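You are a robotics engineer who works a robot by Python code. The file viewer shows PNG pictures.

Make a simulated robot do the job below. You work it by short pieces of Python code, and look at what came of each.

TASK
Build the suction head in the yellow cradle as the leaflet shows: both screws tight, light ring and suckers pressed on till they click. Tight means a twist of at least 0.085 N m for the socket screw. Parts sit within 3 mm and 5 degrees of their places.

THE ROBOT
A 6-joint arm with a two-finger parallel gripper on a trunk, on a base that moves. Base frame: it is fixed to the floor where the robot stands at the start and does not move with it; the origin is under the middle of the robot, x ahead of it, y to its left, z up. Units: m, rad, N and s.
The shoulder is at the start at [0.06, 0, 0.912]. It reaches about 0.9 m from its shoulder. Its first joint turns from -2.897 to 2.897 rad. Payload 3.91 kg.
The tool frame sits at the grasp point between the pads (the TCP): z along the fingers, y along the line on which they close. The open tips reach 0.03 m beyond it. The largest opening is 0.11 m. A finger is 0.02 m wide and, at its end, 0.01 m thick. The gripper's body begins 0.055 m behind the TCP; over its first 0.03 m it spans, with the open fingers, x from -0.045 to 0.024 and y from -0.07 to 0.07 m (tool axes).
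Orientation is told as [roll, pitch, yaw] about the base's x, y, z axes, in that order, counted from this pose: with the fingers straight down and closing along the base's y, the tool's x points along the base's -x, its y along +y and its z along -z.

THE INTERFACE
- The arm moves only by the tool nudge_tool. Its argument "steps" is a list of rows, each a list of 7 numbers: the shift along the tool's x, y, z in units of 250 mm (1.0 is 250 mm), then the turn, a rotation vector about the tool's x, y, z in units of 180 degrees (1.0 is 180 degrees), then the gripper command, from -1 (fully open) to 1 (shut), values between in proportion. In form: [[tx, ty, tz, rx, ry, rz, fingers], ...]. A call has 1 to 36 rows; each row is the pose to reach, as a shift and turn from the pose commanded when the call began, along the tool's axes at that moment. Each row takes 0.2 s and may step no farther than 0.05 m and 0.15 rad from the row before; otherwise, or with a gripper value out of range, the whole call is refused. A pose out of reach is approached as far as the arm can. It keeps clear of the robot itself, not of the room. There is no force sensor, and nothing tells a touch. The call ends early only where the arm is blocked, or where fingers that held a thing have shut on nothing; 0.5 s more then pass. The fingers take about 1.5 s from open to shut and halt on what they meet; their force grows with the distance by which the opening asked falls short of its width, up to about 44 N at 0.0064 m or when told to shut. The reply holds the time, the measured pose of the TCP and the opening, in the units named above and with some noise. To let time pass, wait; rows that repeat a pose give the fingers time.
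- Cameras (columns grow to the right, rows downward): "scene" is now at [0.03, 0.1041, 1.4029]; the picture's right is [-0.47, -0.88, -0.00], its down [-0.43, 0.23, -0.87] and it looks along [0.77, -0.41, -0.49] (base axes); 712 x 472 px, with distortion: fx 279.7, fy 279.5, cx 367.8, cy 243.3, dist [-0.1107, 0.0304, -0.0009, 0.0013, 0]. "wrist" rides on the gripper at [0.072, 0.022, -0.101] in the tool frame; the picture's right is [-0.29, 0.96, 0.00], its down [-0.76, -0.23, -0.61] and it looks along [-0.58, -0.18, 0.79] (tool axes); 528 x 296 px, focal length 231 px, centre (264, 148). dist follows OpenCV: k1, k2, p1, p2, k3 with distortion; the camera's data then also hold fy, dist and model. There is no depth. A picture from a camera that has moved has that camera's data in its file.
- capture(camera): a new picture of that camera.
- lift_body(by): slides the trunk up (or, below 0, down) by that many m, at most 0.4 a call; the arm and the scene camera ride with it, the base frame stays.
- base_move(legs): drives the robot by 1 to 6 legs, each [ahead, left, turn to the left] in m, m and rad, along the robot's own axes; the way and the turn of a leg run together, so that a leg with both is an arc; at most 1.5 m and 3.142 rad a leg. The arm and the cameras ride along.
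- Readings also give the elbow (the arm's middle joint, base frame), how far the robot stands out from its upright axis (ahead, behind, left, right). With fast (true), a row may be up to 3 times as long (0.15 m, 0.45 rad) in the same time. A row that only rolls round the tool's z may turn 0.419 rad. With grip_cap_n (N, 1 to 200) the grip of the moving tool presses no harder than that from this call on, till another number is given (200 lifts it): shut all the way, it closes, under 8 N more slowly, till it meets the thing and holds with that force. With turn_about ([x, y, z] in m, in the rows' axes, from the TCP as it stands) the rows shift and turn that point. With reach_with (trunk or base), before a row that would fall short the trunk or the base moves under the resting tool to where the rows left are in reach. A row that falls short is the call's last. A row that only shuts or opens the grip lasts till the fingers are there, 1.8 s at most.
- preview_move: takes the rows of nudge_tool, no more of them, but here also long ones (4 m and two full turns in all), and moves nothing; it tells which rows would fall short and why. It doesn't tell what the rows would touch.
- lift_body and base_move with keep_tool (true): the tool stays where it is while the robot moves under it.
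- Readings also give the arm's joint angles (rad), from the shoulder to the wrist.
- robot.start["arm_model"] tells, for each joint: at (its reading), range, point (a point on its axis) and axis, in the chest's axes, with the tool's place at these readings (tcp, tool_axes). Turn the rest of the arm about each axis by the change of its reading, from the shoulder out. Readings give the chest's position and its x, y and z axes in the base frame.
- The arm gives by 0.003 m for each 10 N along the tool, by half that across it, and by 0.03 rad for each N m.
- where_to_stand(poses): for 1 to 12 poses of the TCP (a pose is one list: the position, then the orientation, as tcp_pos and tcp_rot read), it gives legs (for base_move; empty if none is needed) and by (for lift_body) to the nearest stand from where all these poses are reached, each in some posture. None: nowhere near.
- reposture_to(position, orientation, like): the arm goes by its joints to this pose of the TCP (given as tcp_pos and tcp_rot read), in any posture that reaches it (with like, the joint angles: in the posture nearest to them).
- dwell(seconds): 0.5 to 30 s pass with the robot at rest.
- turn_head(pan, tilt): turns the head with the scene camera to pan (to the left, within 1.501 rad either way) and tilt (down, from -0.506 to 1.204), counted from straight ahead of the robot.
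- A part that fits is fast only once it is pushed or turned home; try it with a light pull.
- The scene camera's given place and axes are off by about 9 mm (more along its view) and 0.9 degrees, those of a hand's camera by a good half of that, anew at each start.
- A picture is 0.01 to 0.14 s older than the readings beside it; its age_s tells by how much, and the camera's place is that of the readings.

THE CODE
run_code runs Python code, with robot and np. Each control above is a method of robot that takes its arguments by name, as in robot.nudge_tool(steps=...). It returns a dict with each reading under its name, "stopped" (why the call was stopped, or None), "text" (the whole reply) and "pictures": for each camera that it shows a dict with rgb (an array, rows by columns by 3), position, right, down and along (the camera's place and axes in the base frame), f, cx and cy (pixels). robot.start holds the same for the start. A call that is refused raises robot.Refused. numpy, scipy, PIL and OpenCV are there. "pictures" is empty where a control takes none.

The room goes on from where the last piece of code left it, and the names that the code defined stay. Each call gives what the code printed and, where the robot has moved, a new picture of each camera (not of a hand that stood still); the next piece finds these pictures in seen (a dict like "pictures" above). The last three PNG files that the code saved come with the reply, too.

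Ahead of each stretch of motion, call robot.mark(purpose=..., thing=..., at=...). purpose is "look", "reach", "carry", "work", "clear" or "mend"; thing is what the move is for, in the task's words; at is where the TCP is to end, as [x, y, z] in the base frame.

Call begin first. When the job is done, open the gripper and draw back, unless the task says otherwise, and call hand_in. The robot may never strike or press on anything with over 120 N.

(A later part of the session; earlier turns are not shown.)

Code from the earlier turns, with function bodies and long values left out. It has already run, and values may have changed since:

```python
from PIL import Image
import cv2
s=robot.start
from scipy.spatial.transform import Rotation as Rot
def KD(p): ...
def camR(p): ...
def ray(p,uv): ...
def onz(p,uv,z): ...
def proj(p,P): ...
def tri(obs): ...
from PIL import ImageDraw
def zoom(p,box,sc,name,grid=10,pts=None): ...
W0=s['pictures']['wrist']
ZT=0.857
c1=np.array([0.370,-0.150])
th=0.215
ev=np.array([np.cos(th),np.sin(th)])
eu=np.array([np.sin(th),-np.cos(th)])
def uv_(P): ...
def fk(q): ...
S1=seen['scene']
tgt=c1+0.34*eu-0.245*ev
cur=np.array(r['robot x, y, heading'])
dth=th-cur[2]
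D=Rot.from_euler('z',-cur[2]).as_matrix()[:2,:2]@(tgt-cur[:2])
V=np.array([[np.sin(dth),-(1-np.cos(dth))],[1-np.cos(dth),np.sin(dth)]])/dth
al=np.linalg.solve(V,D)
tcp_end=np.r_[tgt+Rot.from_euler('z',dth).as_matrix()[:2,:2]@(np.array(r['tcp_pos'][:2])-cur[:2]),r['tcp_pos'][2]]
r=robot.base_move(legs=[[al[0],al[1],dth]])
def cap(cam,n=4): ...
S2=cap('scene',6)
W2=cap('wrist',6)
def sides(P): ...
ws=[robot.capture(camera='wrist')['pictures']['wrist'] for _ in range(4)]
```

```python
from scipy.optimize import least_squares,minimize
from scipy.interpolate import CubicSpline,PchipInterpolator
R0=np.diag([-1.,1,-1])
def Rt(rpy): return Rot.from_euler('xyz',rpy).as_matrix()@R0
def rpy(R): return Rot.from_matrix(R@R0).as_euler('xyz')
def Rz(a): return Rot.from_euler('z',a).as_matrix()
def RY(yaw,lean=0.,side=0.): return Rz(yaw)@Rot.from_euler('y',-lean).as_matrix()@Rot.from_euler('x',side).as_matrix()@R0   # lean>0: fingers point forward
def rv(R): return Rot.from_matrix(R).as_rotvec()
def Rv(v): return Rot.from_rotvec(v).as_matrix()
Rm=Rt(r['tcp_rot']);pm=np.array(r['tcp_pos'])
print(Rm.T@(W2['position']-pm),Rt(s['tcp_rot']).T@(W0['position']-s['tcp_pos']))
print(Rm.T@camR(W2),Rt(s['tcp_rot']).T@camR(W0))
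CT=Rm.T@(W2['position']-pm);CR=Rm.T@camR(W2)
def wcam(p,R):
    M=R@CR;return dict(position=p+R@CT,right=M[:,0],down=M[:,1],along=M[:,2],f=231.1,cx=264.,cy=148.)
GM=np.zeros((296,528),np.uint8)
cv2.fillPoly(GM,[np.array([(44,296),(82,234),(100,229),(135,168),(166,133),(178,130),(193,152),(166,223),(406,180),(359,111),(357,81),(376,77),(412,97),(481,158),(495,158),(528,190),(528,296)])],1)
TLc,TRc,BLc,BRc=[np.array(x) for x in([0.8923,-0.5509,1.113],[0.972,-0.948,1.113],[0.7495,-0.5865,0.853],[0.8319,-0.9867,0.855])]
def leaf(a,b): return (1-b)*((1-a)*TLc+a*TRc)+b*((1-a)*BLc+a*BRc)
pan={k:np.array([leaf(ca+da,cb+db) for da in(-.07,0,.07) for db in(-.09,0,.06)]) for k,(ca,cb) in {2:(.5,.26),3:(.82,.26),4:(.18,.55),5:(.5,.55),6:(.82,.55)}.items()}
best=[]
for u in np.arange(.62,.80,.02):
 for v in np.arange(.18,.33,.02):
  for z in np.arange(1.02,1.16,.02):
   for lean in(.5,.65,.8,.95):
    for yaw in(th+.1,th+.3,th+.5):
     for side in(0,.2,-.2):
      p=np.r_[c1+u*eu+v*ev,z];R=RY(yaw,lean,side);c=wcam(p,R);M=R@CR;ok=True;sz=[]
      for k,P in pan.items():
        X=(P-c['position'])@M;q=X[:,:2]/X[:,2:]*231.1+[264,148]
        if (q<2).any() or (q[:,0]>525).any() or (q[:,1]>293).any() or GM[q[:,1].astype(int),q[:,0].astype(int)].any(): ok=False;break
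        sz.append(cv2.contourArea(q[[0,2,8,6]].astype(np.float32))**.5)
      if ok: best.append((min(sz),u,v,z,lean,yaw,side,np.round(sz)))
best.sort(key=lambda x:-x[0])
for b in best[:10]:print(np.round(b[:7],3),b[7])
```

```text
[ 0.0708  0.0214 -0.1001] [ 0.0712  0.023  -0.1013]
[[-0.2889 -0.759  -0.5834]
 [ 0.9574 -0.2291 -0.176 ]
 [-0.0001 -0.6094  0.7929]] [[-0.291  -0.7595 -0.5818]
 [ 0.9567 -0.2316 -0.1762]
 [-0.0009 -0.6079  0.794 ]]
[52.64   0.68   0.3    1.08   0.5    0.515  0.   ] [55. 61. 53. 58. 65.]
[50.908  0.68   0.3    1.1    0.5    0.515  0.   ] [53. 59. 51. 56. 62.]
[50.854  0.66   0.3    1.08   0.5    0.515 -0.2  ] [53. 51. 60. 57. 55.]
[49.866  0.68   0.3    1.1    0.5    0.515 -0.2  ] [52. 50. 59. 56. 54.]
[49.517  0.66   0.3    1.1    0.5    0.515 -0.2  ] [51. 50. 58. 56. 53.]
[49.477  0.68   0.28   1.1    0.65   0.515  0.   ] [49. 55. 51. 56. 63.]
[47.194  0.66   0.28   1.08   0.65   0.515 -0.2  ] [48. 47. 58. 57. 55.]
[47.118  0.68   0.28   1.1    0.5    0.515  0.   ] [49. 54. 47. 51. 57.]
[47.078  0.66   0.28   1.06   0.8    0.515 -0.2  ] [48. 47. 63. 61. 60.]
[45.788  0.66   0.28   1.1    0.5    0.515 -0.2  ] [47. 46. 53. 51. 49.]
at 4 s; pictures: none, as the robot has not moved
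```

```python
CT=np.array([0.072,0.022,-0.101])
CMD=[np.array(r['tcp_pos']),RY(0.215),-1.0]
LOG=[]
def g_(w): return float(np.clip(1-2*w/0.11,-1,1))
def plan(wps,v=0.042,w=0.13,wz=None,ease=True,nmin=1):
    # wps: list of (p,R,g); smooth path from CMD
    P=[CMD[0]]+[np.array(x[0],float) for x in wps];Rs=[CMD[1]]+[x[1] for x in wps];G=[CMD[2]]+[x[2] for x in wps]
    d=[max(np.linalg.norm(P[i+1]-P[i])/v,np.linalg.norm(rv(Rs[i].T@Rs[i+1]))/w,1e-3) for i in range(len(wps))]
    T=np.r_[0,np.cumsum(d)]
    sp=PchipInterpolator(T,np.array(P));from scipy.spatial.transform import Slerp
    sl=Slerp(T,Rot.from_matrix(np.array(Rs)))
    tt=np.linspace(0,T[-1],600);pp=sp(tt);rr=sl(tt)
    ds=np.maximum(np.linalg.norm(np.diff(pp,axis=0),axis=1)/v,(rr[:-1].inv()*rr[1:]).magnitude()/w)+1e-9
    S=np.r_[0,np.cumsum(ds)];L=S[-1]
    n=max(nmin,int(np.ceil(L)))
    while True:
        prof=np.minimum(1,np.minimum((np.arange(n)+1)/2.2,(n-np.arange(n))/2.8)) if ease else np.ones(n)
        if prof.sum()>=L: break
        n+=1
    ss=np.cumsum(prof)/prof.sum()*L;ts=np.clip(np.interp(ss,S,tt),0,T[-1])
    return [(sp(t),sl(t).as_matrix(),float(np.interp(t,T,G))) for t in ts]
def torows(ps):
    return [[*(CMD[1].T@(p-CMD[0])/.25).tolist(),*(rv(CMD[1].T@R)/np.pi).tolist(),float(g)] for p,R,g in ps]
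def show(r):
    print('t',r['t'],'tcp',r['tcp_pos'],r['tcp_rot'],'open',r['opening'],'q',r['joint angles'],'chest',r['chest position'],'stop',r['stopped'])
    print('   meas-cmd mm',np.round((np.array(r['tcp_pos'])-CMD[0])*1e3,1),'mrad',np.round(rv(Rt(r['tcp_rot'])@CMD[1].T)*1e3,1))
def run(ps,quiet=False,**kw):
    global r
    for i in range(0,len(ps),36):
        ch=ps[i:i+36]
        r=robot.nudge_tool(steps=torows(ch),**kw)
        CMD[:]=[np.array(ch[-1][0]),ch[-1][1],ch[-1][2]]
        LOG.append((list(CMD),{k:v for k,v in r.items() if k!='pictures'}))
        if r['stopped']: print(r['text']);return r
    if not quiet: show(r)
    return r
def prev(ps): print(robot.preview_move(steps=torows(ps))['text'])
def mark(purpose,thing,at): robot.mark(purpose=purpose,thing=thing,at=[float(x) for x in at])
VW={}
def snap(name,n=6):
    p=cap('wrist',n);p['r']={k:v for k,v in r.items() if k!='pictures'};p['cmd']=list(CMD);VW[name]=p
    R=camR(p)@CR.T;p['R']=R;p['p']=p['position']-R@CT
    print(name,'camtcp-cmd mm',np.round((p['p']-CMD[0])*1e3,2),'mrad',np.round(rv(R@CMD[1].T)*1e3,1))
    return p
def UV(u,v,z): return np.r_[c1+u*eu+v*ev,z]
VW['w2']=snap('w2')
pL=UV(.68,.29,1.08)
ps=plan([(pL,RY(.515,.55),-1)])
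prev(ps)
mark('look','the leaflet',pL)
run(ps);print(r['pictures'].keys())
p=snap('leaf',8)
Image.fromarray(p['rgb'][::-1,::-1]).crop((60,60,480,296)).resize((1680,944),Image.BICUBIC).save('a.png')
```

```text
w2 camtcp-cmd mm [ 1.29 -0.3  -0.93] mrad [-2.9 -0.6 -1. ]
every row is in reach
t 7.7 tcp [0.7989, -0.7525, 1.0789] [-0.005, -0.551, 0.517] open 0.11 q [0.792, 0.628, 0.0, 0.763, 0.483, 1.482, -1.072] chest [0.2066, -0.5301, 0.9109] stop None
   meas-cmd mm [ 0.5 -0.  -1.1] mrad [-3.2 -3.  -0.6]
dict_keys([])
leaf camtcp-cmd mm [ 0.52  0.37 -0.78] mrad [-5.  -0.7 -2.2]
at 8 s; pictures: scene, wrist, a.png
```

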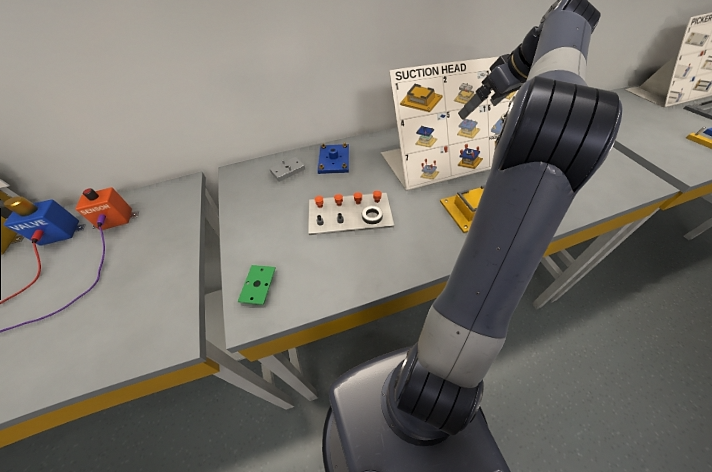

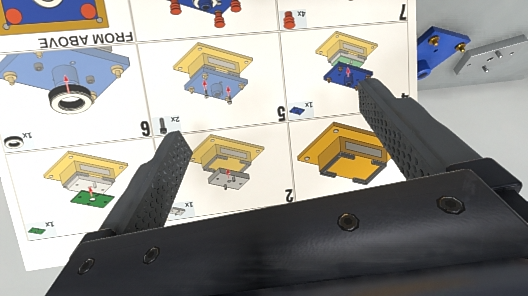

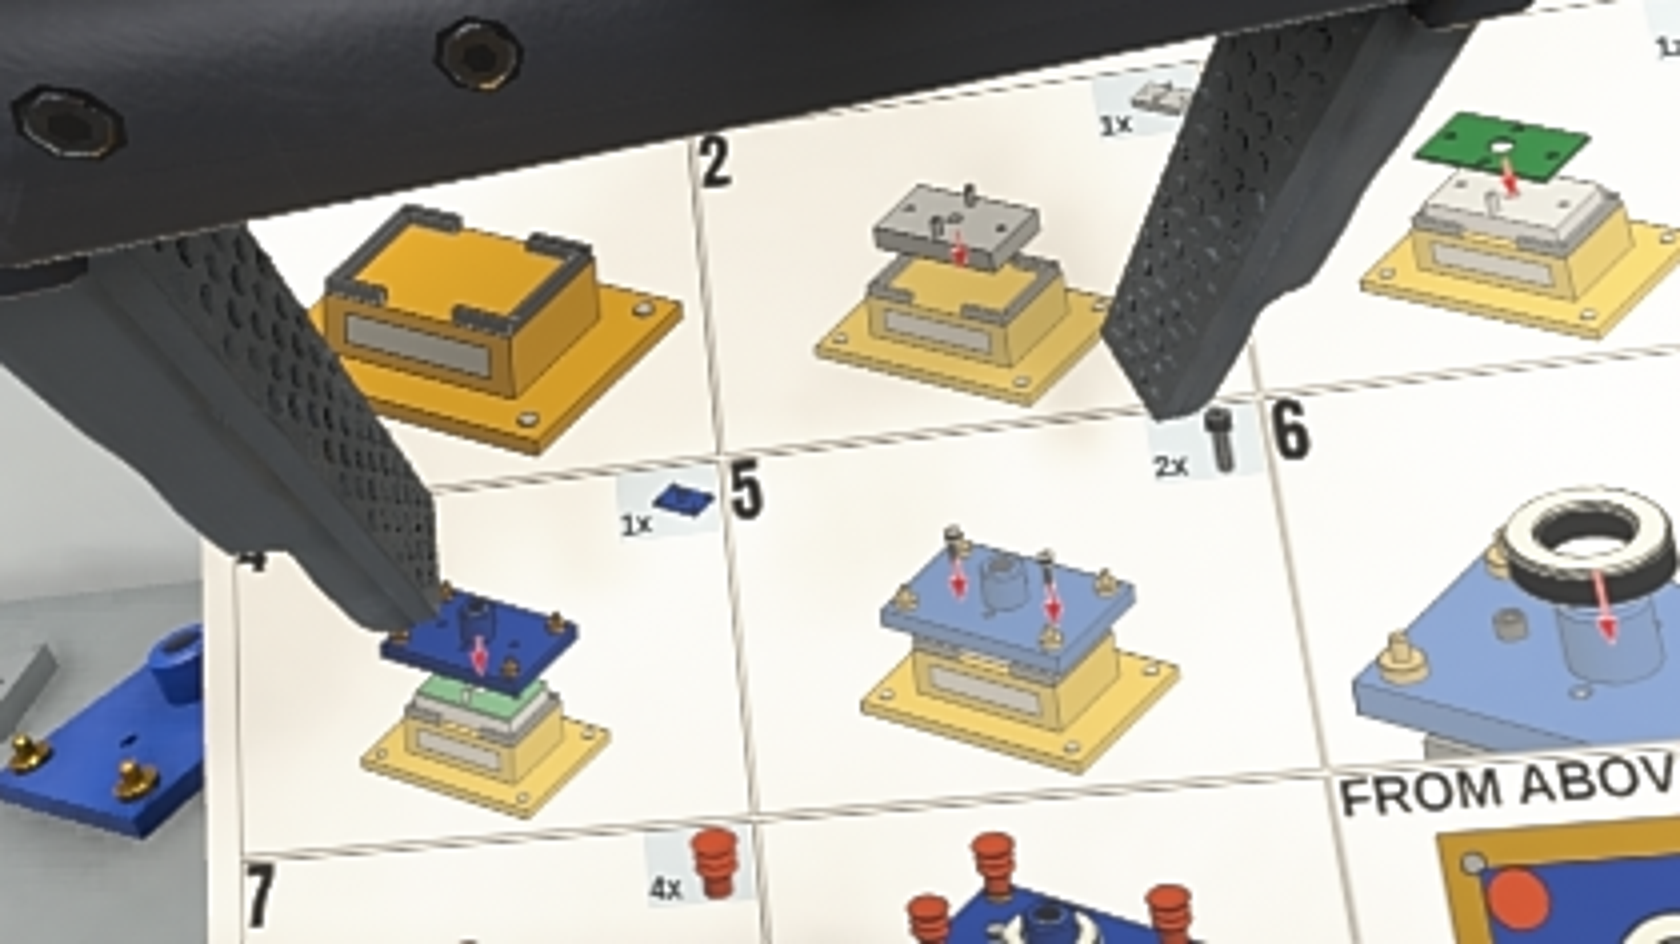

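```python
im=Image.fromarray(VW['leaf']['rgb'])
def crop180(b,sc): return im.crop(b).rotate(180).resize(((b[2]-b[0])*sc,(b[3]-b[1])*sc),Image.LANCZOS)
o=Image.new('RGB',(1620,1260),'white')
o.paste(crop180((180,128,270,198),9),(0,0));o.paste(crop180((32,146,122,216),9),(810,0))
o.paste(crop180((300,26,390,96),9),(0,630));o.paste(crop180((168,40,258,110),9),(810,630));o.save('a.png')
crop180((0,0,250,155),6).save('b.png')
crop180((410,15,528,90),11).save('c.png')
```

```text
at 8 s; pictures: a.png, b.png, c.png
```

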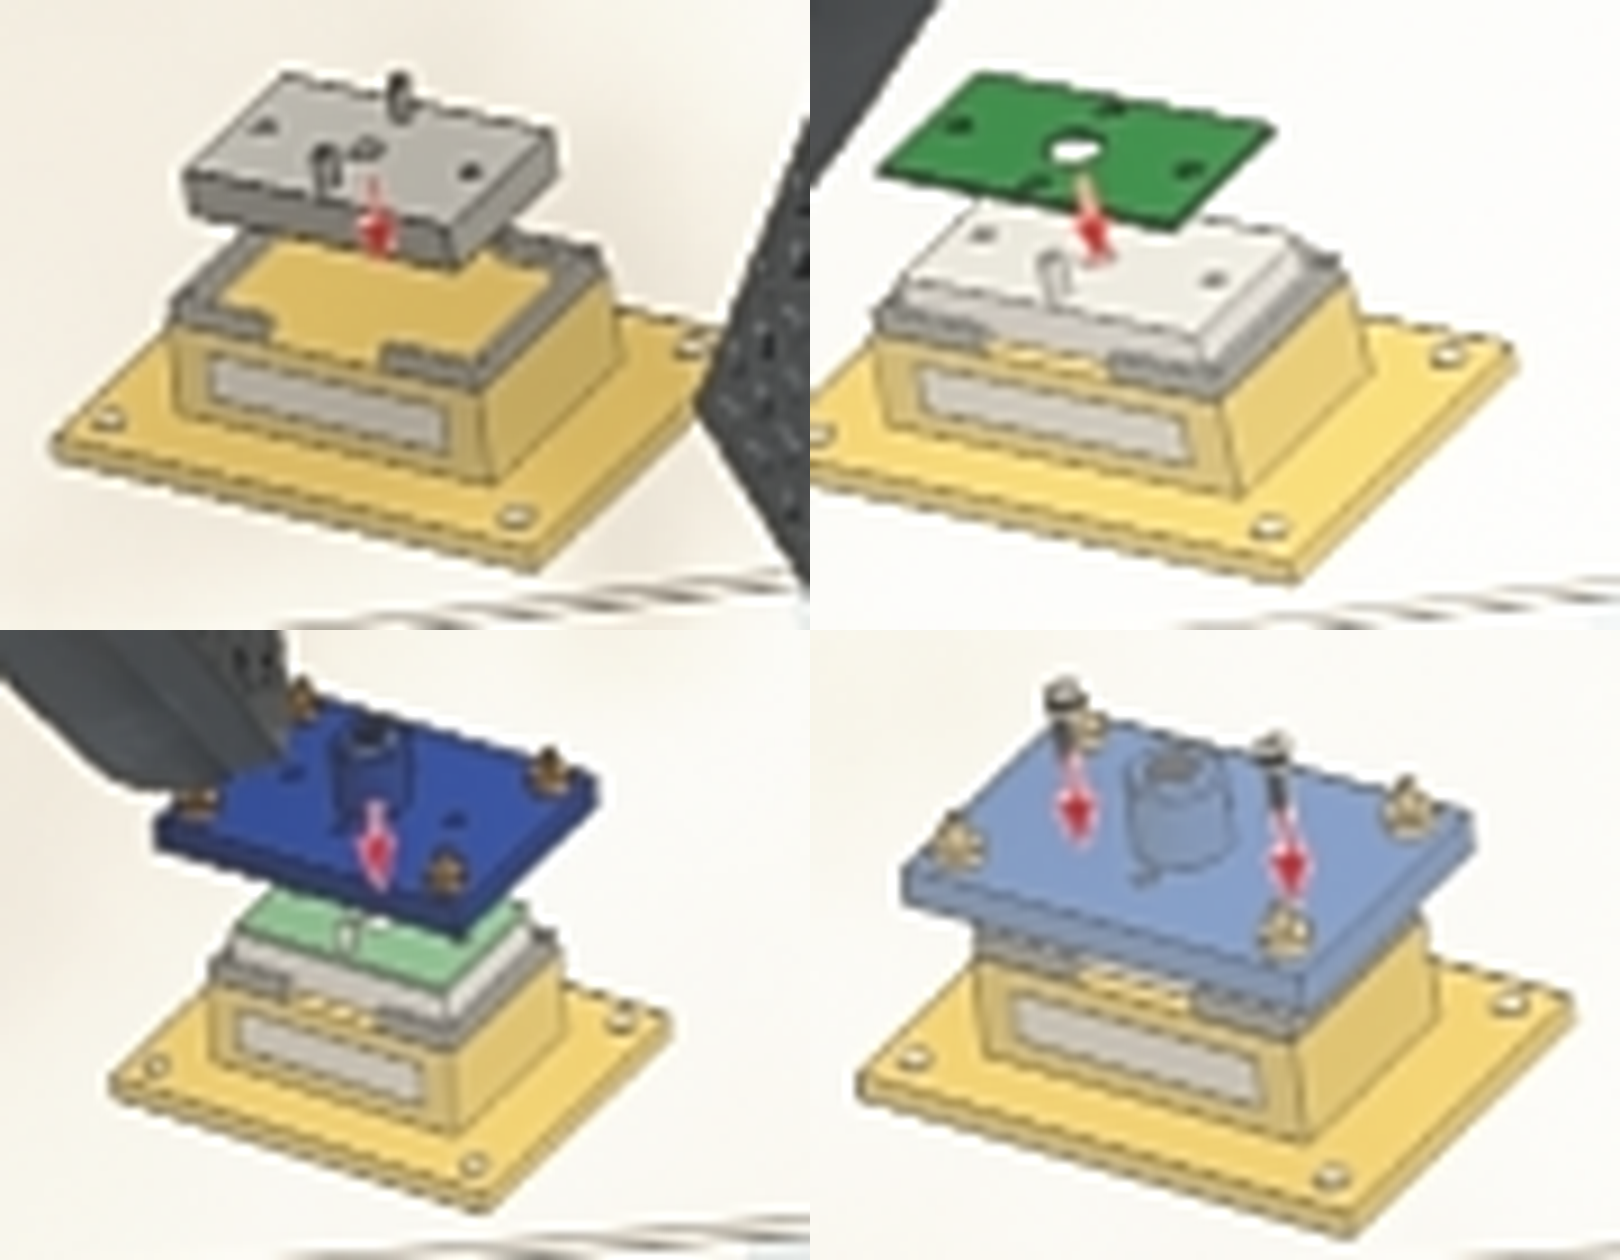

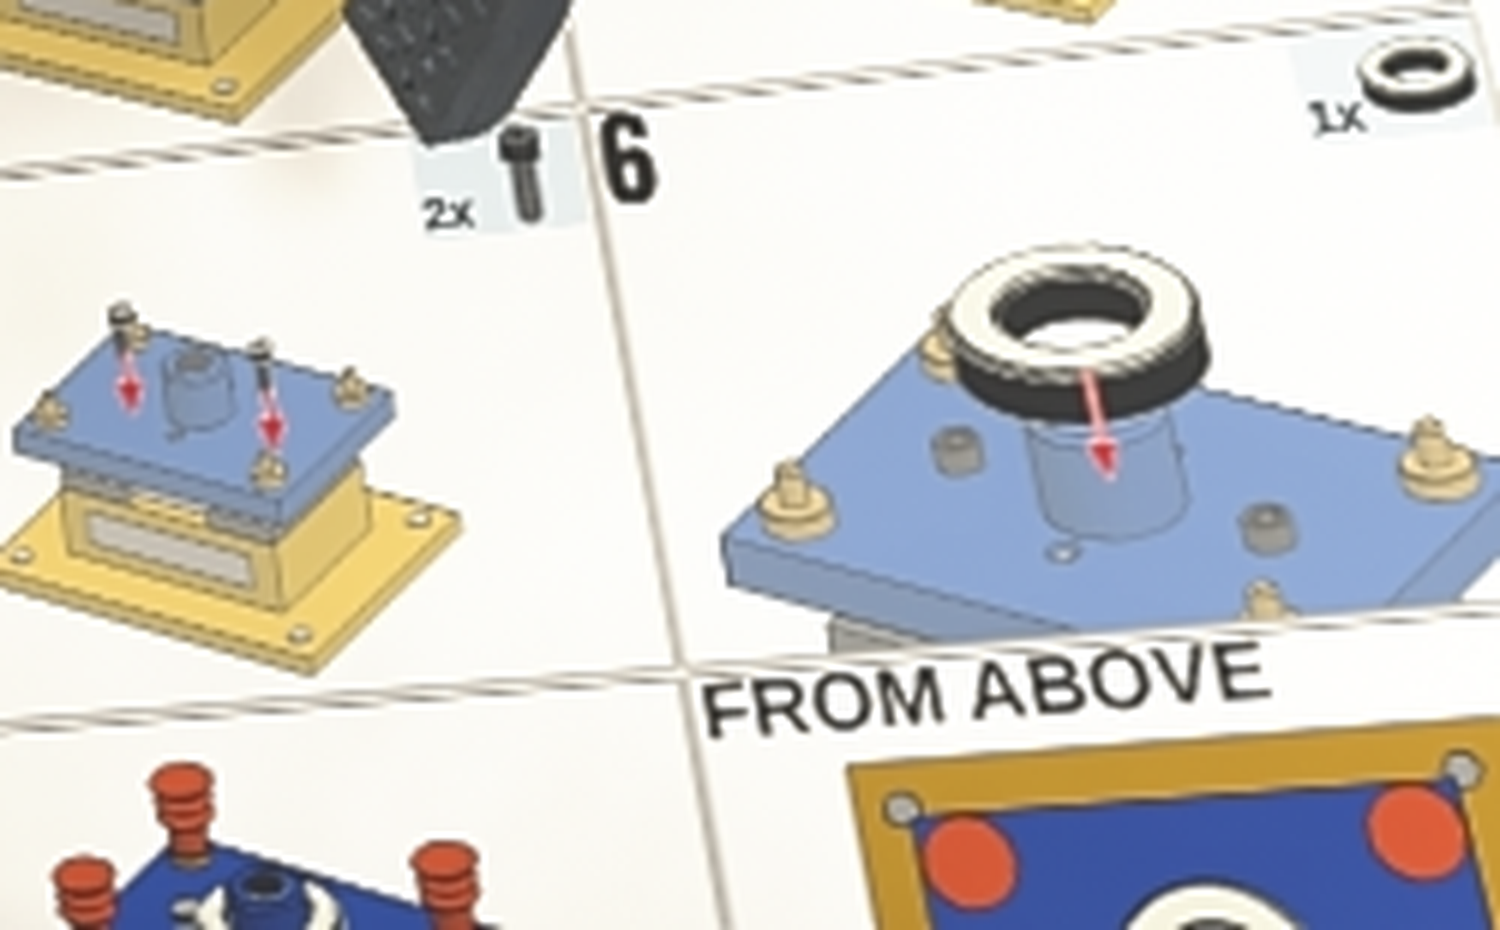

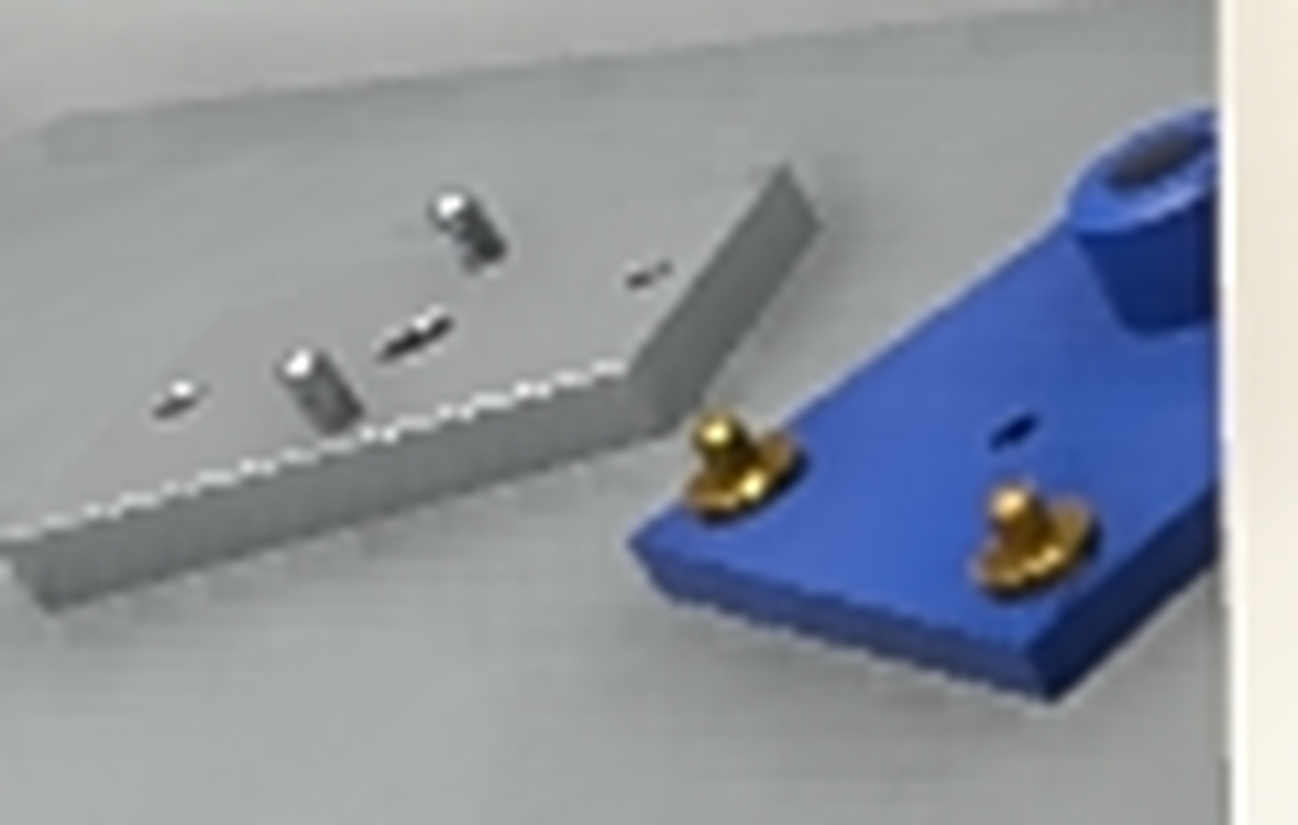

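```python
L_=VW['leaf']
def un(x,y): return (528-x/11-.5,90-y/11-.5)
for a,b in[((275.3,171.5),un(178,400)),((296,162),un(647,275)),((285.8,166.5),un(415,335))]: print(tri([(S2,a),(L_,b)]))
yg=-1.026
pg=np.array([0.878,-0.261,0.965])-0.02*np.array([np.cos(yg),np.sin(yg),0])
mark('reach','grey base plate',pg)
r=robot.lift_body(by=0.13,keep_tool=True);show(r)
ps=plan([(UV(.40,.30,1.04),RY(-.3,.2),-1),(pg,RY(yg),g_(.08))])
prev(ps)
```

```text
(array([ 0.872 , -0.2286,  0.8712]), [array([-0.9, -2.8]), array([ 0.5, -4.7])])
(array([ 0.9076, -0.2872,  0.8708]), [array([-0.8, -2.6]), array([ 0.3, -4.4])])
(array([ 0.8897, -0.2581,  0.8715]), [array([-0.9, -2.7]), array([ 0.4, -4.5])])
t 10.2 tcp [0.799, -0.7532, 1.0775] [-0.007, -0.551, 0.518] open 0.11 q [0.792, 0.665, 0.0, 1.089, 0.529, 1.162, -1.251] chest [0.2064, -0.5295, 1.0397] stop None
   meas-cmd mm [ 0.6 -0.7 -2.5] mrad [-4.7 -3.8 -0.7]
every row is in reach
at 10 s; pictures: scene, wrist
```

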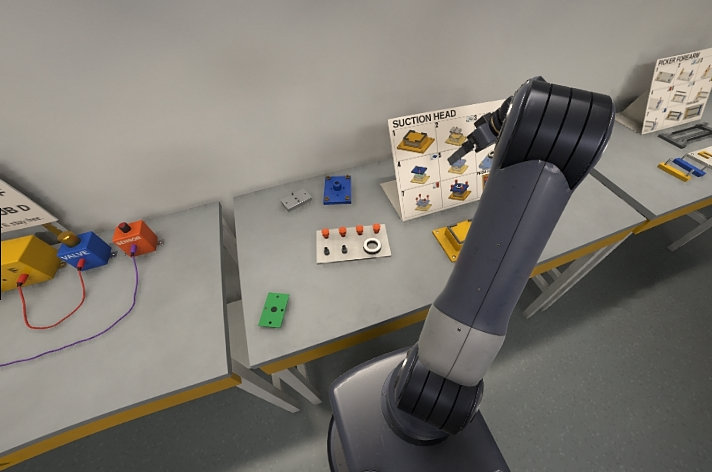

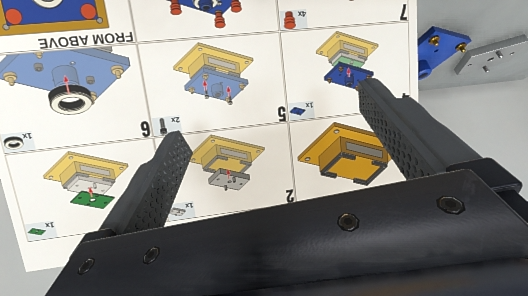

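```python
print(uv_(onz(S2,[(218,167),(300,147),(380,131)],0.853)))
LP=np.array([leaf(a,b) for a in np.linspace(0,1,60) for b in np.linspace(0,1,45)])
def handpts(g):
    w=(1-g)/2*.055
    P=[(x,sg*(w+t),z) for x in(-.01,.01) for sg in(-1,1) for t,z in((.01,.03),(.02,0),(.02,-.05))]
    P+=[(x,y,z) for x in(-.045,0,.024) for y in(-.07,0,.07) for z in(-.055,-.085,-.12)]+[(.09,y,z) for y in(0,.045) for z in(-.08,-.12)]
    return np.array(P)
from scipy.spatial import cKDTree
LT=cKDTree(LP)
def clr(ps): return np.array([LT.query(handpts(g)@R.T+p)[0].min() for p,R,g in ps])
pg=np.array([0.880,-0.259,0.965])-0.02*np.array([np.cos(yg),np.sin(yg),0])-0.025*np.r_[ev,0]
ps=plan([(UV(.40,.29,1.04),RY(-.3,.2),-1),(pg,RY(yg),g_(.08))])
print(clr(ps))
if clr(ps).min()>.03:
    mark('reach','grey base plate',pg);run(ps)
    p=snap('g1');zoom(p,(0,0,528,296),3,'a.png',20)
```

```text
[[0.0175 0.5765 0.853 ]
 [0.2767 0.5823 0.853 ]
 [0.5513 0.5794 0.853 ]]
[0.0569 0.0671 0.0758 0.081  0.0851 0.0863 0.0869 0.0999 0.1229 0.1442 0.163  0.186  0.2123 0.2327 0.2425]
t 14.1 tcp [0.8477, -0.2454, 0.9633] [-0.002, -0.005, -1.024] open 0.0811 q [-0.223, 1.1, 0.0, 0.567, -0.005, 1.477, 1.464] chest [0.2072, -0.528, 1.0405] stop None
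   meas-cmd mm [ 2.5  1.8 -1.7] mrad [-5.3 -0.9  2. ]
g1 camtcp-cmd mm [ 1.59  4.25 -0.05] mrad [-4.8  0.4 -0.8]
at 14 s; pictures: scene, wrist, a.png
```

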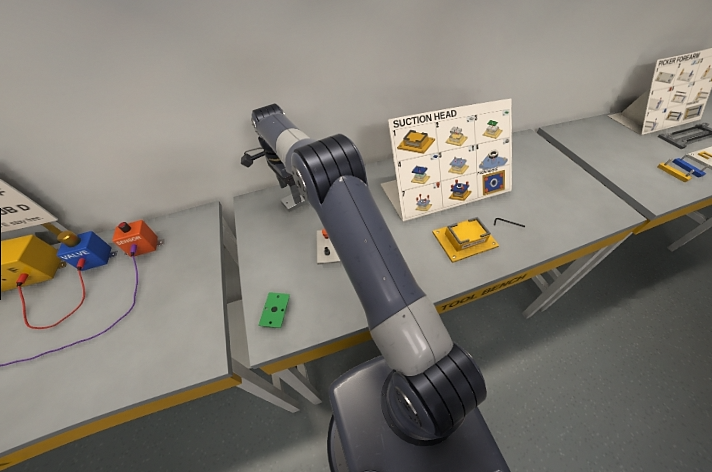

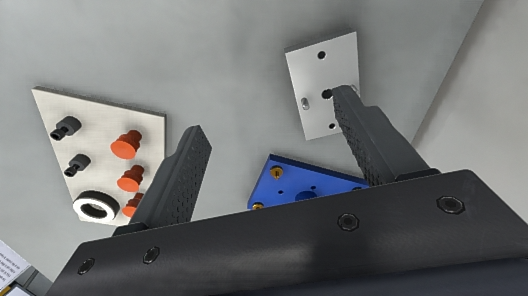

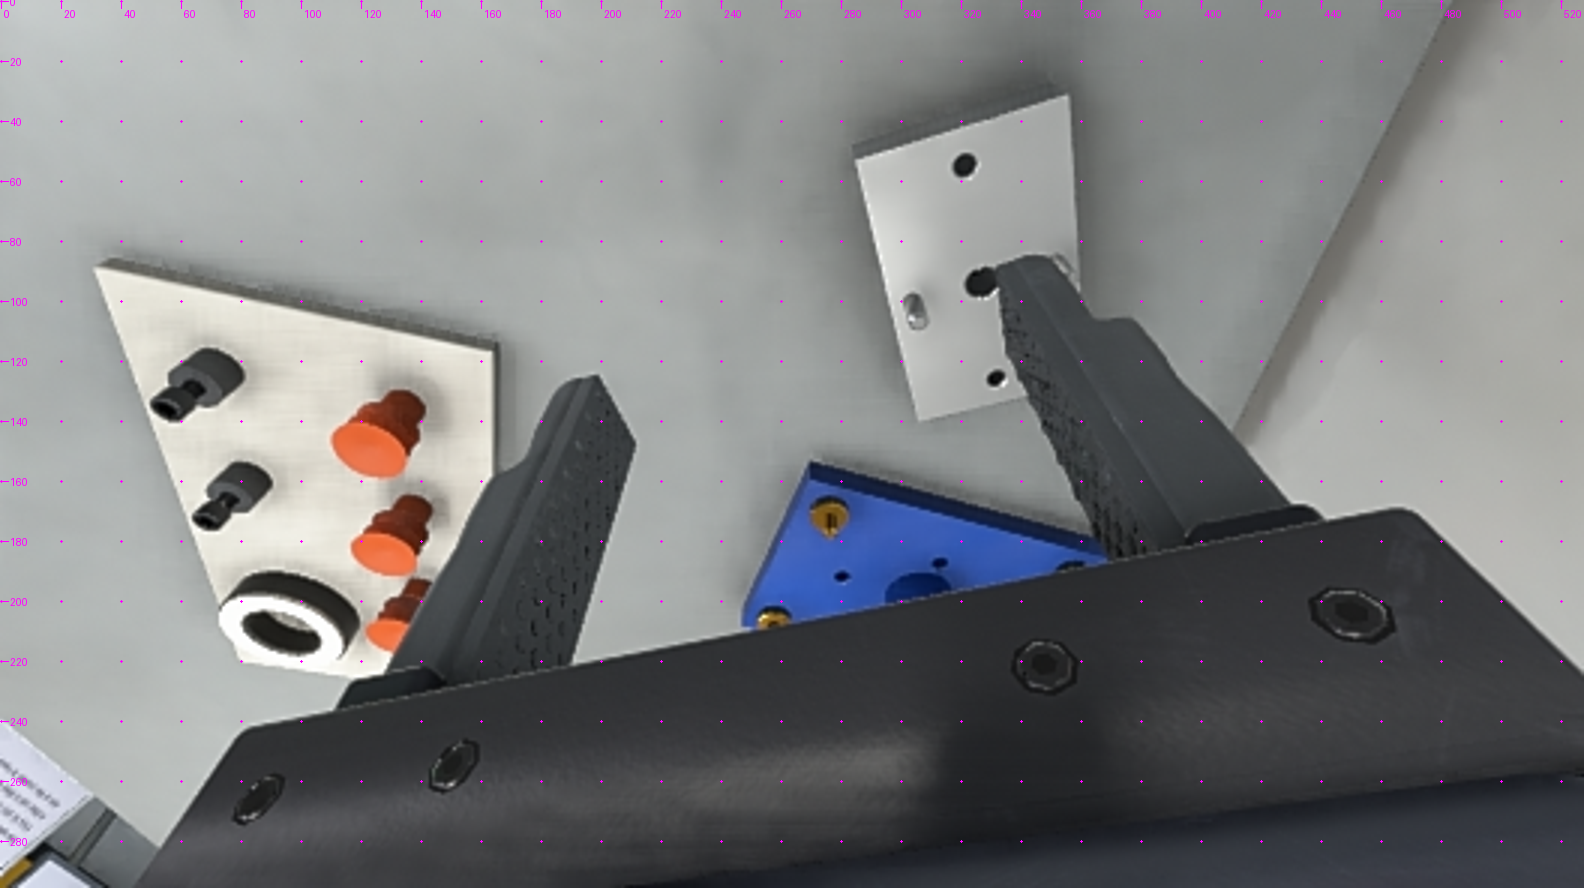

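```python
w=seen['wrist'];print(w['position'],w['right'],w['along']);w=VW['g1'];print(w['position'],w['right'],w['along'])
for i in range(3):
    x=robot.capture(camera='wrist');w=x['pictures']['wrist'];print(w['position'],w['right'],w['along'],x.keys())
def fkw(r):
    p,R,_=fk(r['joint angles']);A=np.array(r['chest axes']).T
    return A@p+r['chest position'],A@R
for k,v in list(VW.items())+[('w0',dict(W0,r=s))]:
    rr=v['r'];R=Rt(rr['tcp_rot']);pf,Rf=fkw(rr);Rc=camR(v)@CR.T
    print(k,'CT',R.T@(v['position']-rr['tcp_pos']),'fk-tcp',pf-rr['tcp_pos'],rv(Rf@R.T),'camR',rv(Rc@R.T),rr['robot x, y, heading'],rr['chest axes'])
print(robot.preview_move(steps=[[0,0,0,0,0,0,0]]))
S3=cap('scene',6)
o=Image.new('RGB',(1440,1440))
for i,(p,b) in enumerate([(W2,(150,115,210,175)),(W2,(340,65,400,125)),(VW['g1'],(170,110,230,170)),(VW['g1'],(315,70,375,130))]):
    zoom(p,b,12,'t.png',5);o.paste(Image.open('t.png'),(720*(i%2),720*(i//2)))
import os;os.remove('t.png');o.save('a.png')
```

```text
[ 0.8284 -0.1695  1.0656] [ 0.9687  0.2483 -0.0015] [ 0.1511 -0.5941 -0.79  ]
[ 0.8284 -0.1695  1.0656] [ 0.9687  0.2483 -0.0015] [ 0.1511 -0.5941 -0.79  ]
[ 0.8284 -0.1695  1.0656] [ 0.9687  0.2483 -0.0015] [ 0.1511 -0.5941 -0.79  ] dict_keys(['stopped', 'text', 'taken', 'pictures'])
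[ 0.8284 -0.1695  1.0656] [ 0.9687  0.2483 -0.0015] [ 0.1511 -0.5941 -0.79  ] dict_keys(['stopped', 'text', 'taken', 'pictures'])
[ 0.8284 -0.1695  1.0656] [ 0.9687  0.2483 -0.0015] [ 0.1511 -0.5941 -0.79  ] dict_keys(['stopped', 'text', 'taken', 'pictures'])
w2 CT [ 0.0708  0.0214 -0.1001] fk-tcp [ 0.0007  0.0006 -0.0001] [-0.0001 -0.0009  0.0011] camR [ 0.  0. -0.] [0.2077, -0.5273, 0.215] [[0.977, 0.2134, -0.0002], [-0.2134, 0.977, 0.0015], [0.0005, -0.0014, 1.0]]
leaf CT [ 0.0713  0.0225 -0.1013] fk-tcp [ 0.0006  0.001  -0.0001] [-0.0014  0.0001  0.0015] camR [-0.0018  0.0023 -0.0016] [0.2067, -0.5292, 0.214] [[0.977, 0.2132, -0.0006], [-0.2132, 0.977, 0.0004], [0.0007, -0.0003, 1.0]]
g1 CT [ 0.0744  0.0228 -0.1027] fk-tcp [-0.0004  0.0016  0.0009] [-0.0018  0.0021 -0.0017] camR [ 0.0005  0.0013 -0.0028] [0.2067, -0.5292, 0.214] [[0.977, 0.2132, -0.0013], [-0.2132, 0.977, -0.0008], [0.0011, 0.001, 1.0]]
w0 CT [ 0.0712  0.023  -0.1013] fk-tcp [0.     0.001  0.0011] [ 0.0007 -0.0008 -0.002 ] camR [ 0.0014  0.0015 -0.0022] [-0.0003, -0.0035, -0.002] [[1.0, 0.0, 0.0], [0.0, 1.0, 0.0005], [0.0, -0.0005, 1.0]]
{'stopped': None, 'text': 'every row is in reach', 'every row is in reach': '', 'pictures': {}}
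at 14 s; pictures: scene, wrist, a.png
```

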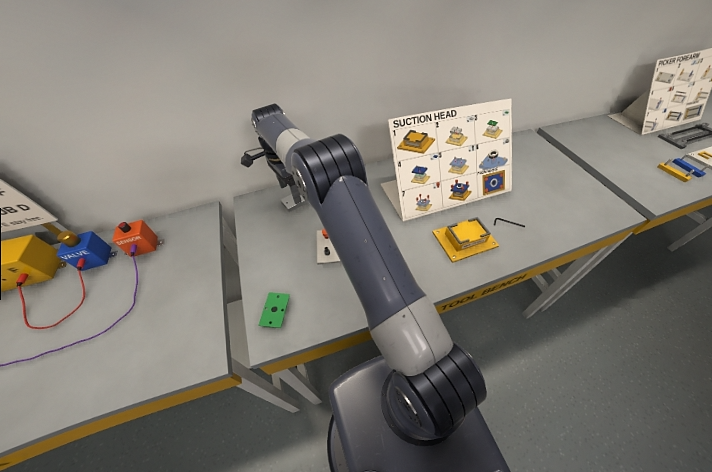

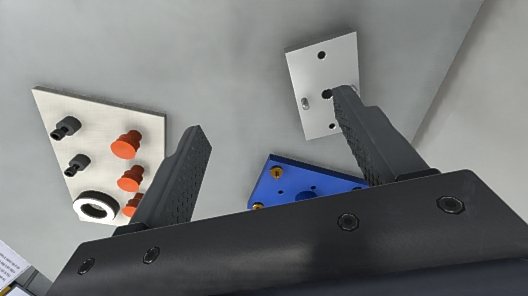

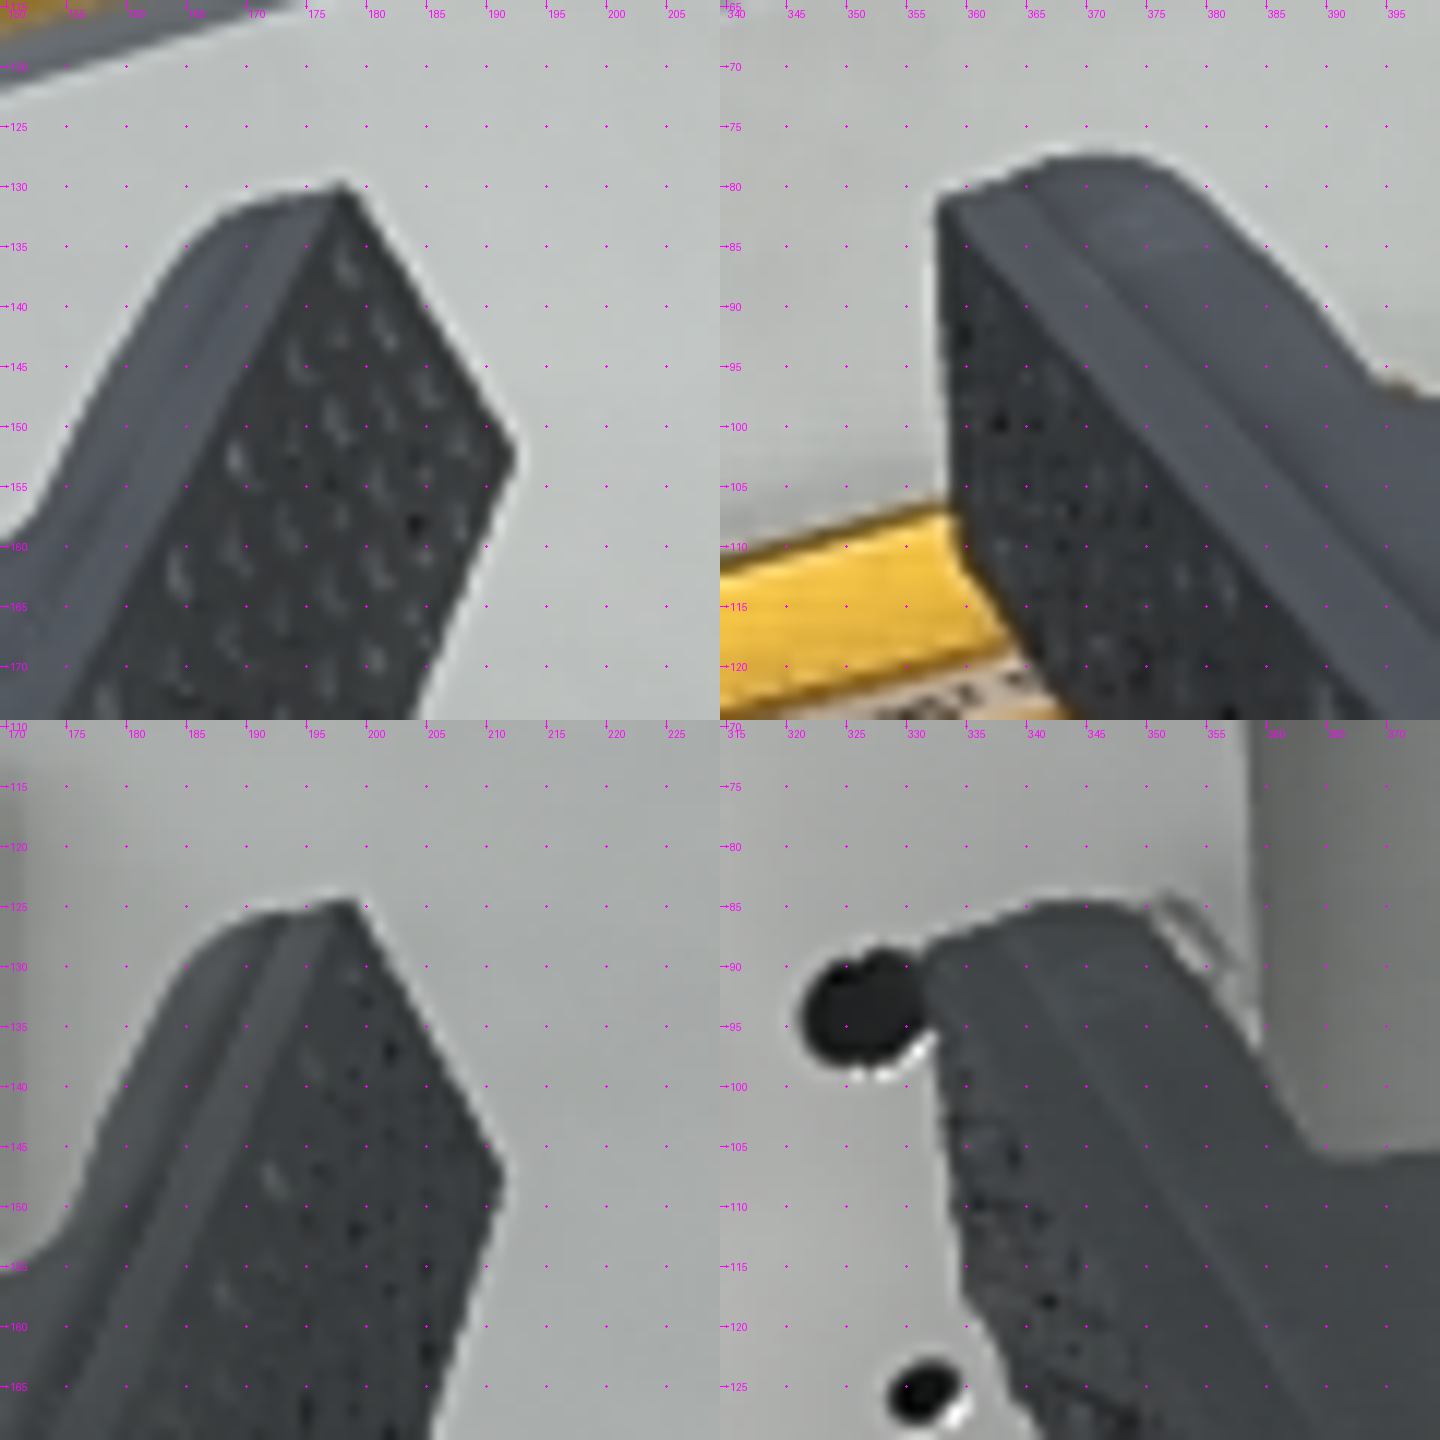

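```python
from scipy.ndimage import map_coordinates
F=231.1;C0=np.array([263.5,147.5])
def pj(cam,P):
    X=(np.asarray(P,float).reshape(-1,3)-cam[0])@cam[1];return X[:,:2]/X[:,2:]*F+C0
def ry(cam,uv):
    uv=np.asarray(uv,float).reshape(-1,2);d=np.c_[(uv-C0)/F,np.ones(len(uv))]@cam[1].T;return d/np.linalg.norm(d,axis=1)[:,None]
def oz(cam,uv,z):
    d=ry(cam,uv);return cam[0]+d*((z-cam[0][2])/d[:,2])[:,None]
def edgefind(img,q,n,rad=3.,pol=0,wch=None):
    ts=np.arange(-rad-1,rad+1.01,.125);X=q[:,None,:]+n[:,None,:]*ts[None,:,None];tg=np.c_[-n[:,1],n[:,0]]
    V=0
    for o in(-.7,0,.7):
        Y=X+tg[:,None,:]*o
        V=V+np.stack([map_coordinates(img[...,c],[Y[...,1],Y[...,0]],order=1,mode='nearest') for c in range(3)],-1)/3
    D=V[:,8:]-V[:,:-8];t=ts[4:-4]
    if wch is not None: g=np.maximum(D@np.array(wch,float),0)
    else: g=np.linalg.norm(D,axis=2)/1.73 if pol==0 else np.maximum(pol*D.mean(2),0)
    gg=g*(np.abs(t)<=rad);i=gg.argmax(1);out=[];st=[]
    for k in range(len(q)):
        m=np.abs(t-t[i[k]])<=1.;w=np.maximum(g[k]-.5*g[k,i[k]],0)*m
        out.append((w*t).sum()/max(w.sum(),1e-9));st.append(g[k,i[k]] if abs(t[i[k]])<rad-.1 else 0)
    return q+n*np.array(out)[:,None],np.array(st)
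def seg(a,b,n=12,t0=.1,t1=.9):
    a=np.array(a,float);b=np.array(b,float);t=np.linspace(t0,t1,n)[:,None];return a+(b-a)*t,np.tile((b-a)/np.linalg.norm(b-a),(n,1))
def cat(L): return np.vstack([x[0] for x in L]),np.vstack([x[1] for x in L])
def efit(model,x0,sig=None,rads=(4,2.5,1.5),thr=8,verbose=True,extra=None):
    # model(x)-> list of (img,cam,P,T)
    x=np.array(x0,float);x0=x.copy()
    for rad in rads:
        obs=[]
        for m in model(x):
            img,cam,P,T=m[:4];kw=m[4] if len(m)>4 else {}
            q=pj(cam,P);t=pj(cam,P+T*1e-4)-q;t/=np.linalg.norm(t,axis=1)[:,None];n=np.c_[-t[:,1],t[:,0]]
            e,st=edgefind(img['f32'],q,n,rad,**{k:v for k,v in kw.items() if k!='mask'});ok=(st>thr)&(q[:,0]>2)&(q[:,0]<525)&(q[:,1]>2)&(q[:,1]<293)
            mk=kw.get('mask',None)
            if mk is not None: ok&=mk[np.clip(q[:,1].round().astype(int),0,295),np.clip(q[:,0].round().astype(int),0,527)]==0
            obs.append((e,n,ok))
        def res(x,pri=True):
            o=[((pj(m[1],m[2])-e)*n).sum(1)[ok] for m,(e,n,ok) in zip(model(x),obs)]
            if pri and sig is not None: o.append(.3*(x-x0)/np.array(sig))
            if pri and extra is not None: o.append(extra(x))
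            return np.concatenate(o)
        so=least_squares(res,x,loss='soft_l1',f_scale=.3,x_scale=np.array(sig) if sig is not None else 'jac');x=so.x
    e=res(x,False);sd=np.sqrt(np.diag(np.linalg.pinv(so.jac.T@so.jac)))*.3
    if verbose: print('n',len(e),'rms %.2f med %.2f'%(np.sqrt((e**2).mean()),np.median(abs(e))),'\n x',np.array2string(x,precision=5),'\n sd',np.array2string(sd,precision=5))
    efit.obs=obs
    return x
def ov(p,box,sc,name,sets,grid=10):
    zoom(p,box,sc,name,grid);im=Image.open(name);d=ImageDraw.Draw(im)
    for q,col in zip(sets,[(0,255,255),(255,0,0),(0,255,0),(255,255,0)]):
        for u,v in q:
            X=(u-box[0]+.5)*sc;Y=(v-box[1]+.5)*sc;d.ellipse([X-1.2,Y-1.2,X+1.2,Y+1.2],fill=col)
    im.save(name)
def fmodel(x):
    cam=(CT+x[:3],CR@Rv(x[3:6]));hw=x[6];out=[]
    for img,w in((VW['w2'],.055),(VW['leaf'],.055),(VW['g1'],x[7])):
        L=[]
        for sg in(-1,1):
            L+=[seg((hw,sg*w,.03),(-hw,sg*w,.03),10),seg((-hw,sg*w,.03),(-hw,sg*w,-.018),20,.05,.95),seg((hw,sg*w,.03),(hw,sg*w,-.03),20,.05,.95)]
        out.append((img,cam,*cat(L)))
    return out
xf=efit(fmodel,[0,0,0,0,0,0,.01,.0405],[.004]*3+[.008]*3+[.001,.001],rads=(9,5,2.5,1.5),thr=6)
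m=fmodel(xf);ov(VW['w2'],(100,60,440,240),4,'a.png',[pj(m[0][1],m[0][2]),pj((CT,CR),m[0][2])],20)
```

```text
n 260 rms 0.28 med 0.09 
 x [-0.00203 -0.00159  0.00787  0.00314 -0.00568  0.00177  0.00962  0.04081] 
 sd [0.00015 0.00019 0.00013 0.00142 0.00128 0.00073 0.00002 0.00003]
at 14 s; pictures: a.png
```

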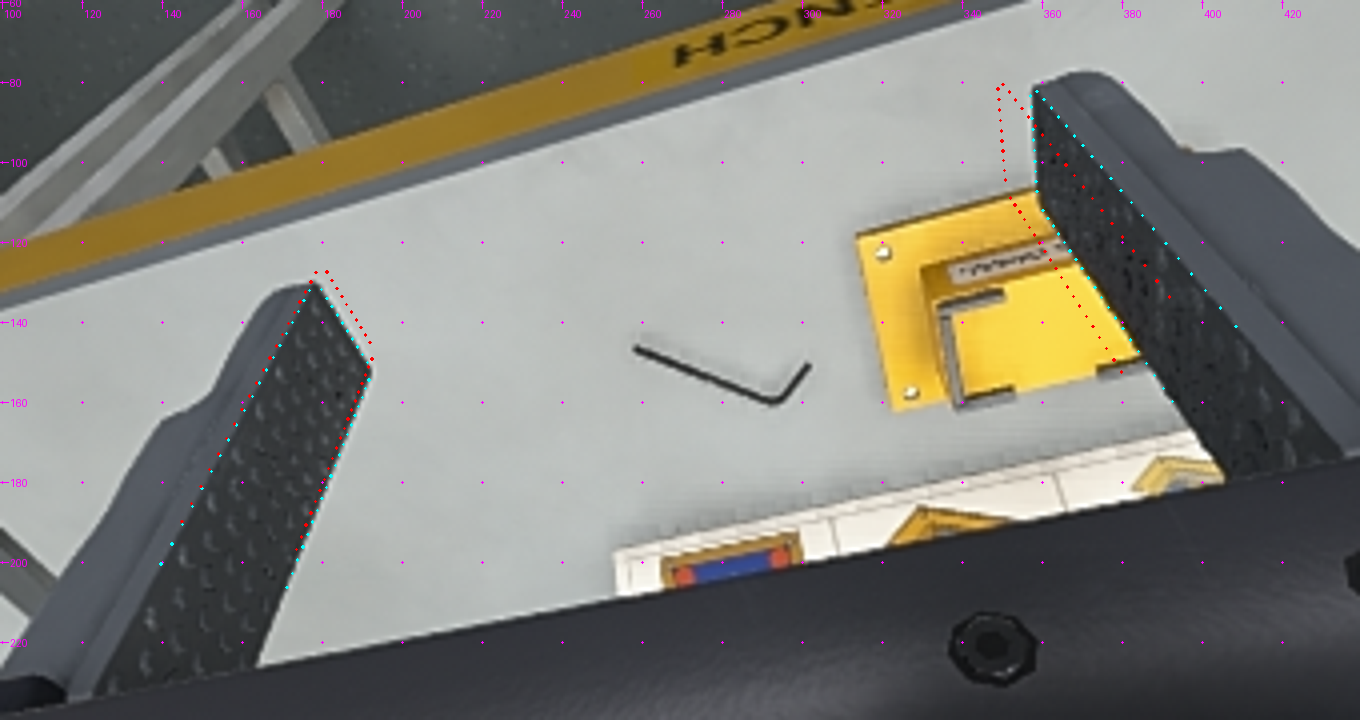

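```python
HE=np.array(xf[:6])
def camof(v,he=None):
    he=HE if he is None else he
    return (v['p']+v['R']@(CT+he[:3]),v['R']@CR@Rv(he[3:6]))
def tcam(he=None):
    he=HE if he is None else he
    return (CT+he[:3],CR@Rv(he[3:6]))
def trw(obs):
    A=np.zeros((3,3));b=np.zeros(3)
    for k,uv in obs:
        c=camof(VW[k]);d=ry(c,uv)[0];M=np.eye(3)-np.outer(d,d);A+=M;b+=M@c[0]
    X=np.linalg.solve(A,b)
    return X,[np.round(pj(camof(VW[k]),X)[0]-uv,1) for k,uv in obs]
for a,b in[((321,54.6),un(178,400)),((331.5,125.5),un(647,275)),((326.5,93.7),un(415,335)),((305.3,140),un(632,368)),((284.3,52.7),un(0,543)),((283.3,48),un(45,612)),((269.3,153),un(668,600))]: print(trw([('g1',a),('leaf',b)]))
print('ring',trw([('g1',(93,209.5)),('w2',(502.7,127.8))]))
print('back edge',uv_(oz(camof(VW['g1']),[(483,0),(410,143)],0.853)))
print('wall',uv_(oz(camof(VW['g1']),[(492,0),(416,146)],0.853)))
zoom(VW['g1'],(270,15,380,150),9,'a.png',10)
```

```text
(array([ 0.8869, -0.214 ,  0.8656]), [array([2. , 1.2]), array([ 1.1, -0.9])])
(array([ 0.9231, -0.2743,  0.8648]), [array([1.4, 0.9]), array([ 0.6, -0.8])])
(array([ 0.9048, -0.2442,  0.8655]), [array([1.8, 1.1]), array([ 0.9, -1. ])])
(array([ 0.9045, -0.2976,  0.8642]), [array([1.3, 0.9]), array([ 0.7, -0.9])])
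(array([ 0.8586, -0.2202,  0.8643]), [array([2.5, 1.4]), array([ 1.6, -1.2])])
(array([ 0.8583, -0.2201,  0.8501]), [array([2. , 1.1]), array([ 1.3, -1. ])])
(array([ 0.8766, -0.3357,  0.8485]), [array([1.3, 0.8]), array([ 0.9, -1. ])])
ring (array([ 0.6732, -0.4708,  0.8682]), [array([2.1, 1. ]), array([ 1.4, -1.1])])
back edge [[0.1324 0.6062 0.853 ]
 [0.2653 0.6073 0.853 ]]
wall [[0.1322 0.6129 0.853 ]
 [0.2691 0.6156 0.853 ]]
at 14 s; pictures: a.png
```

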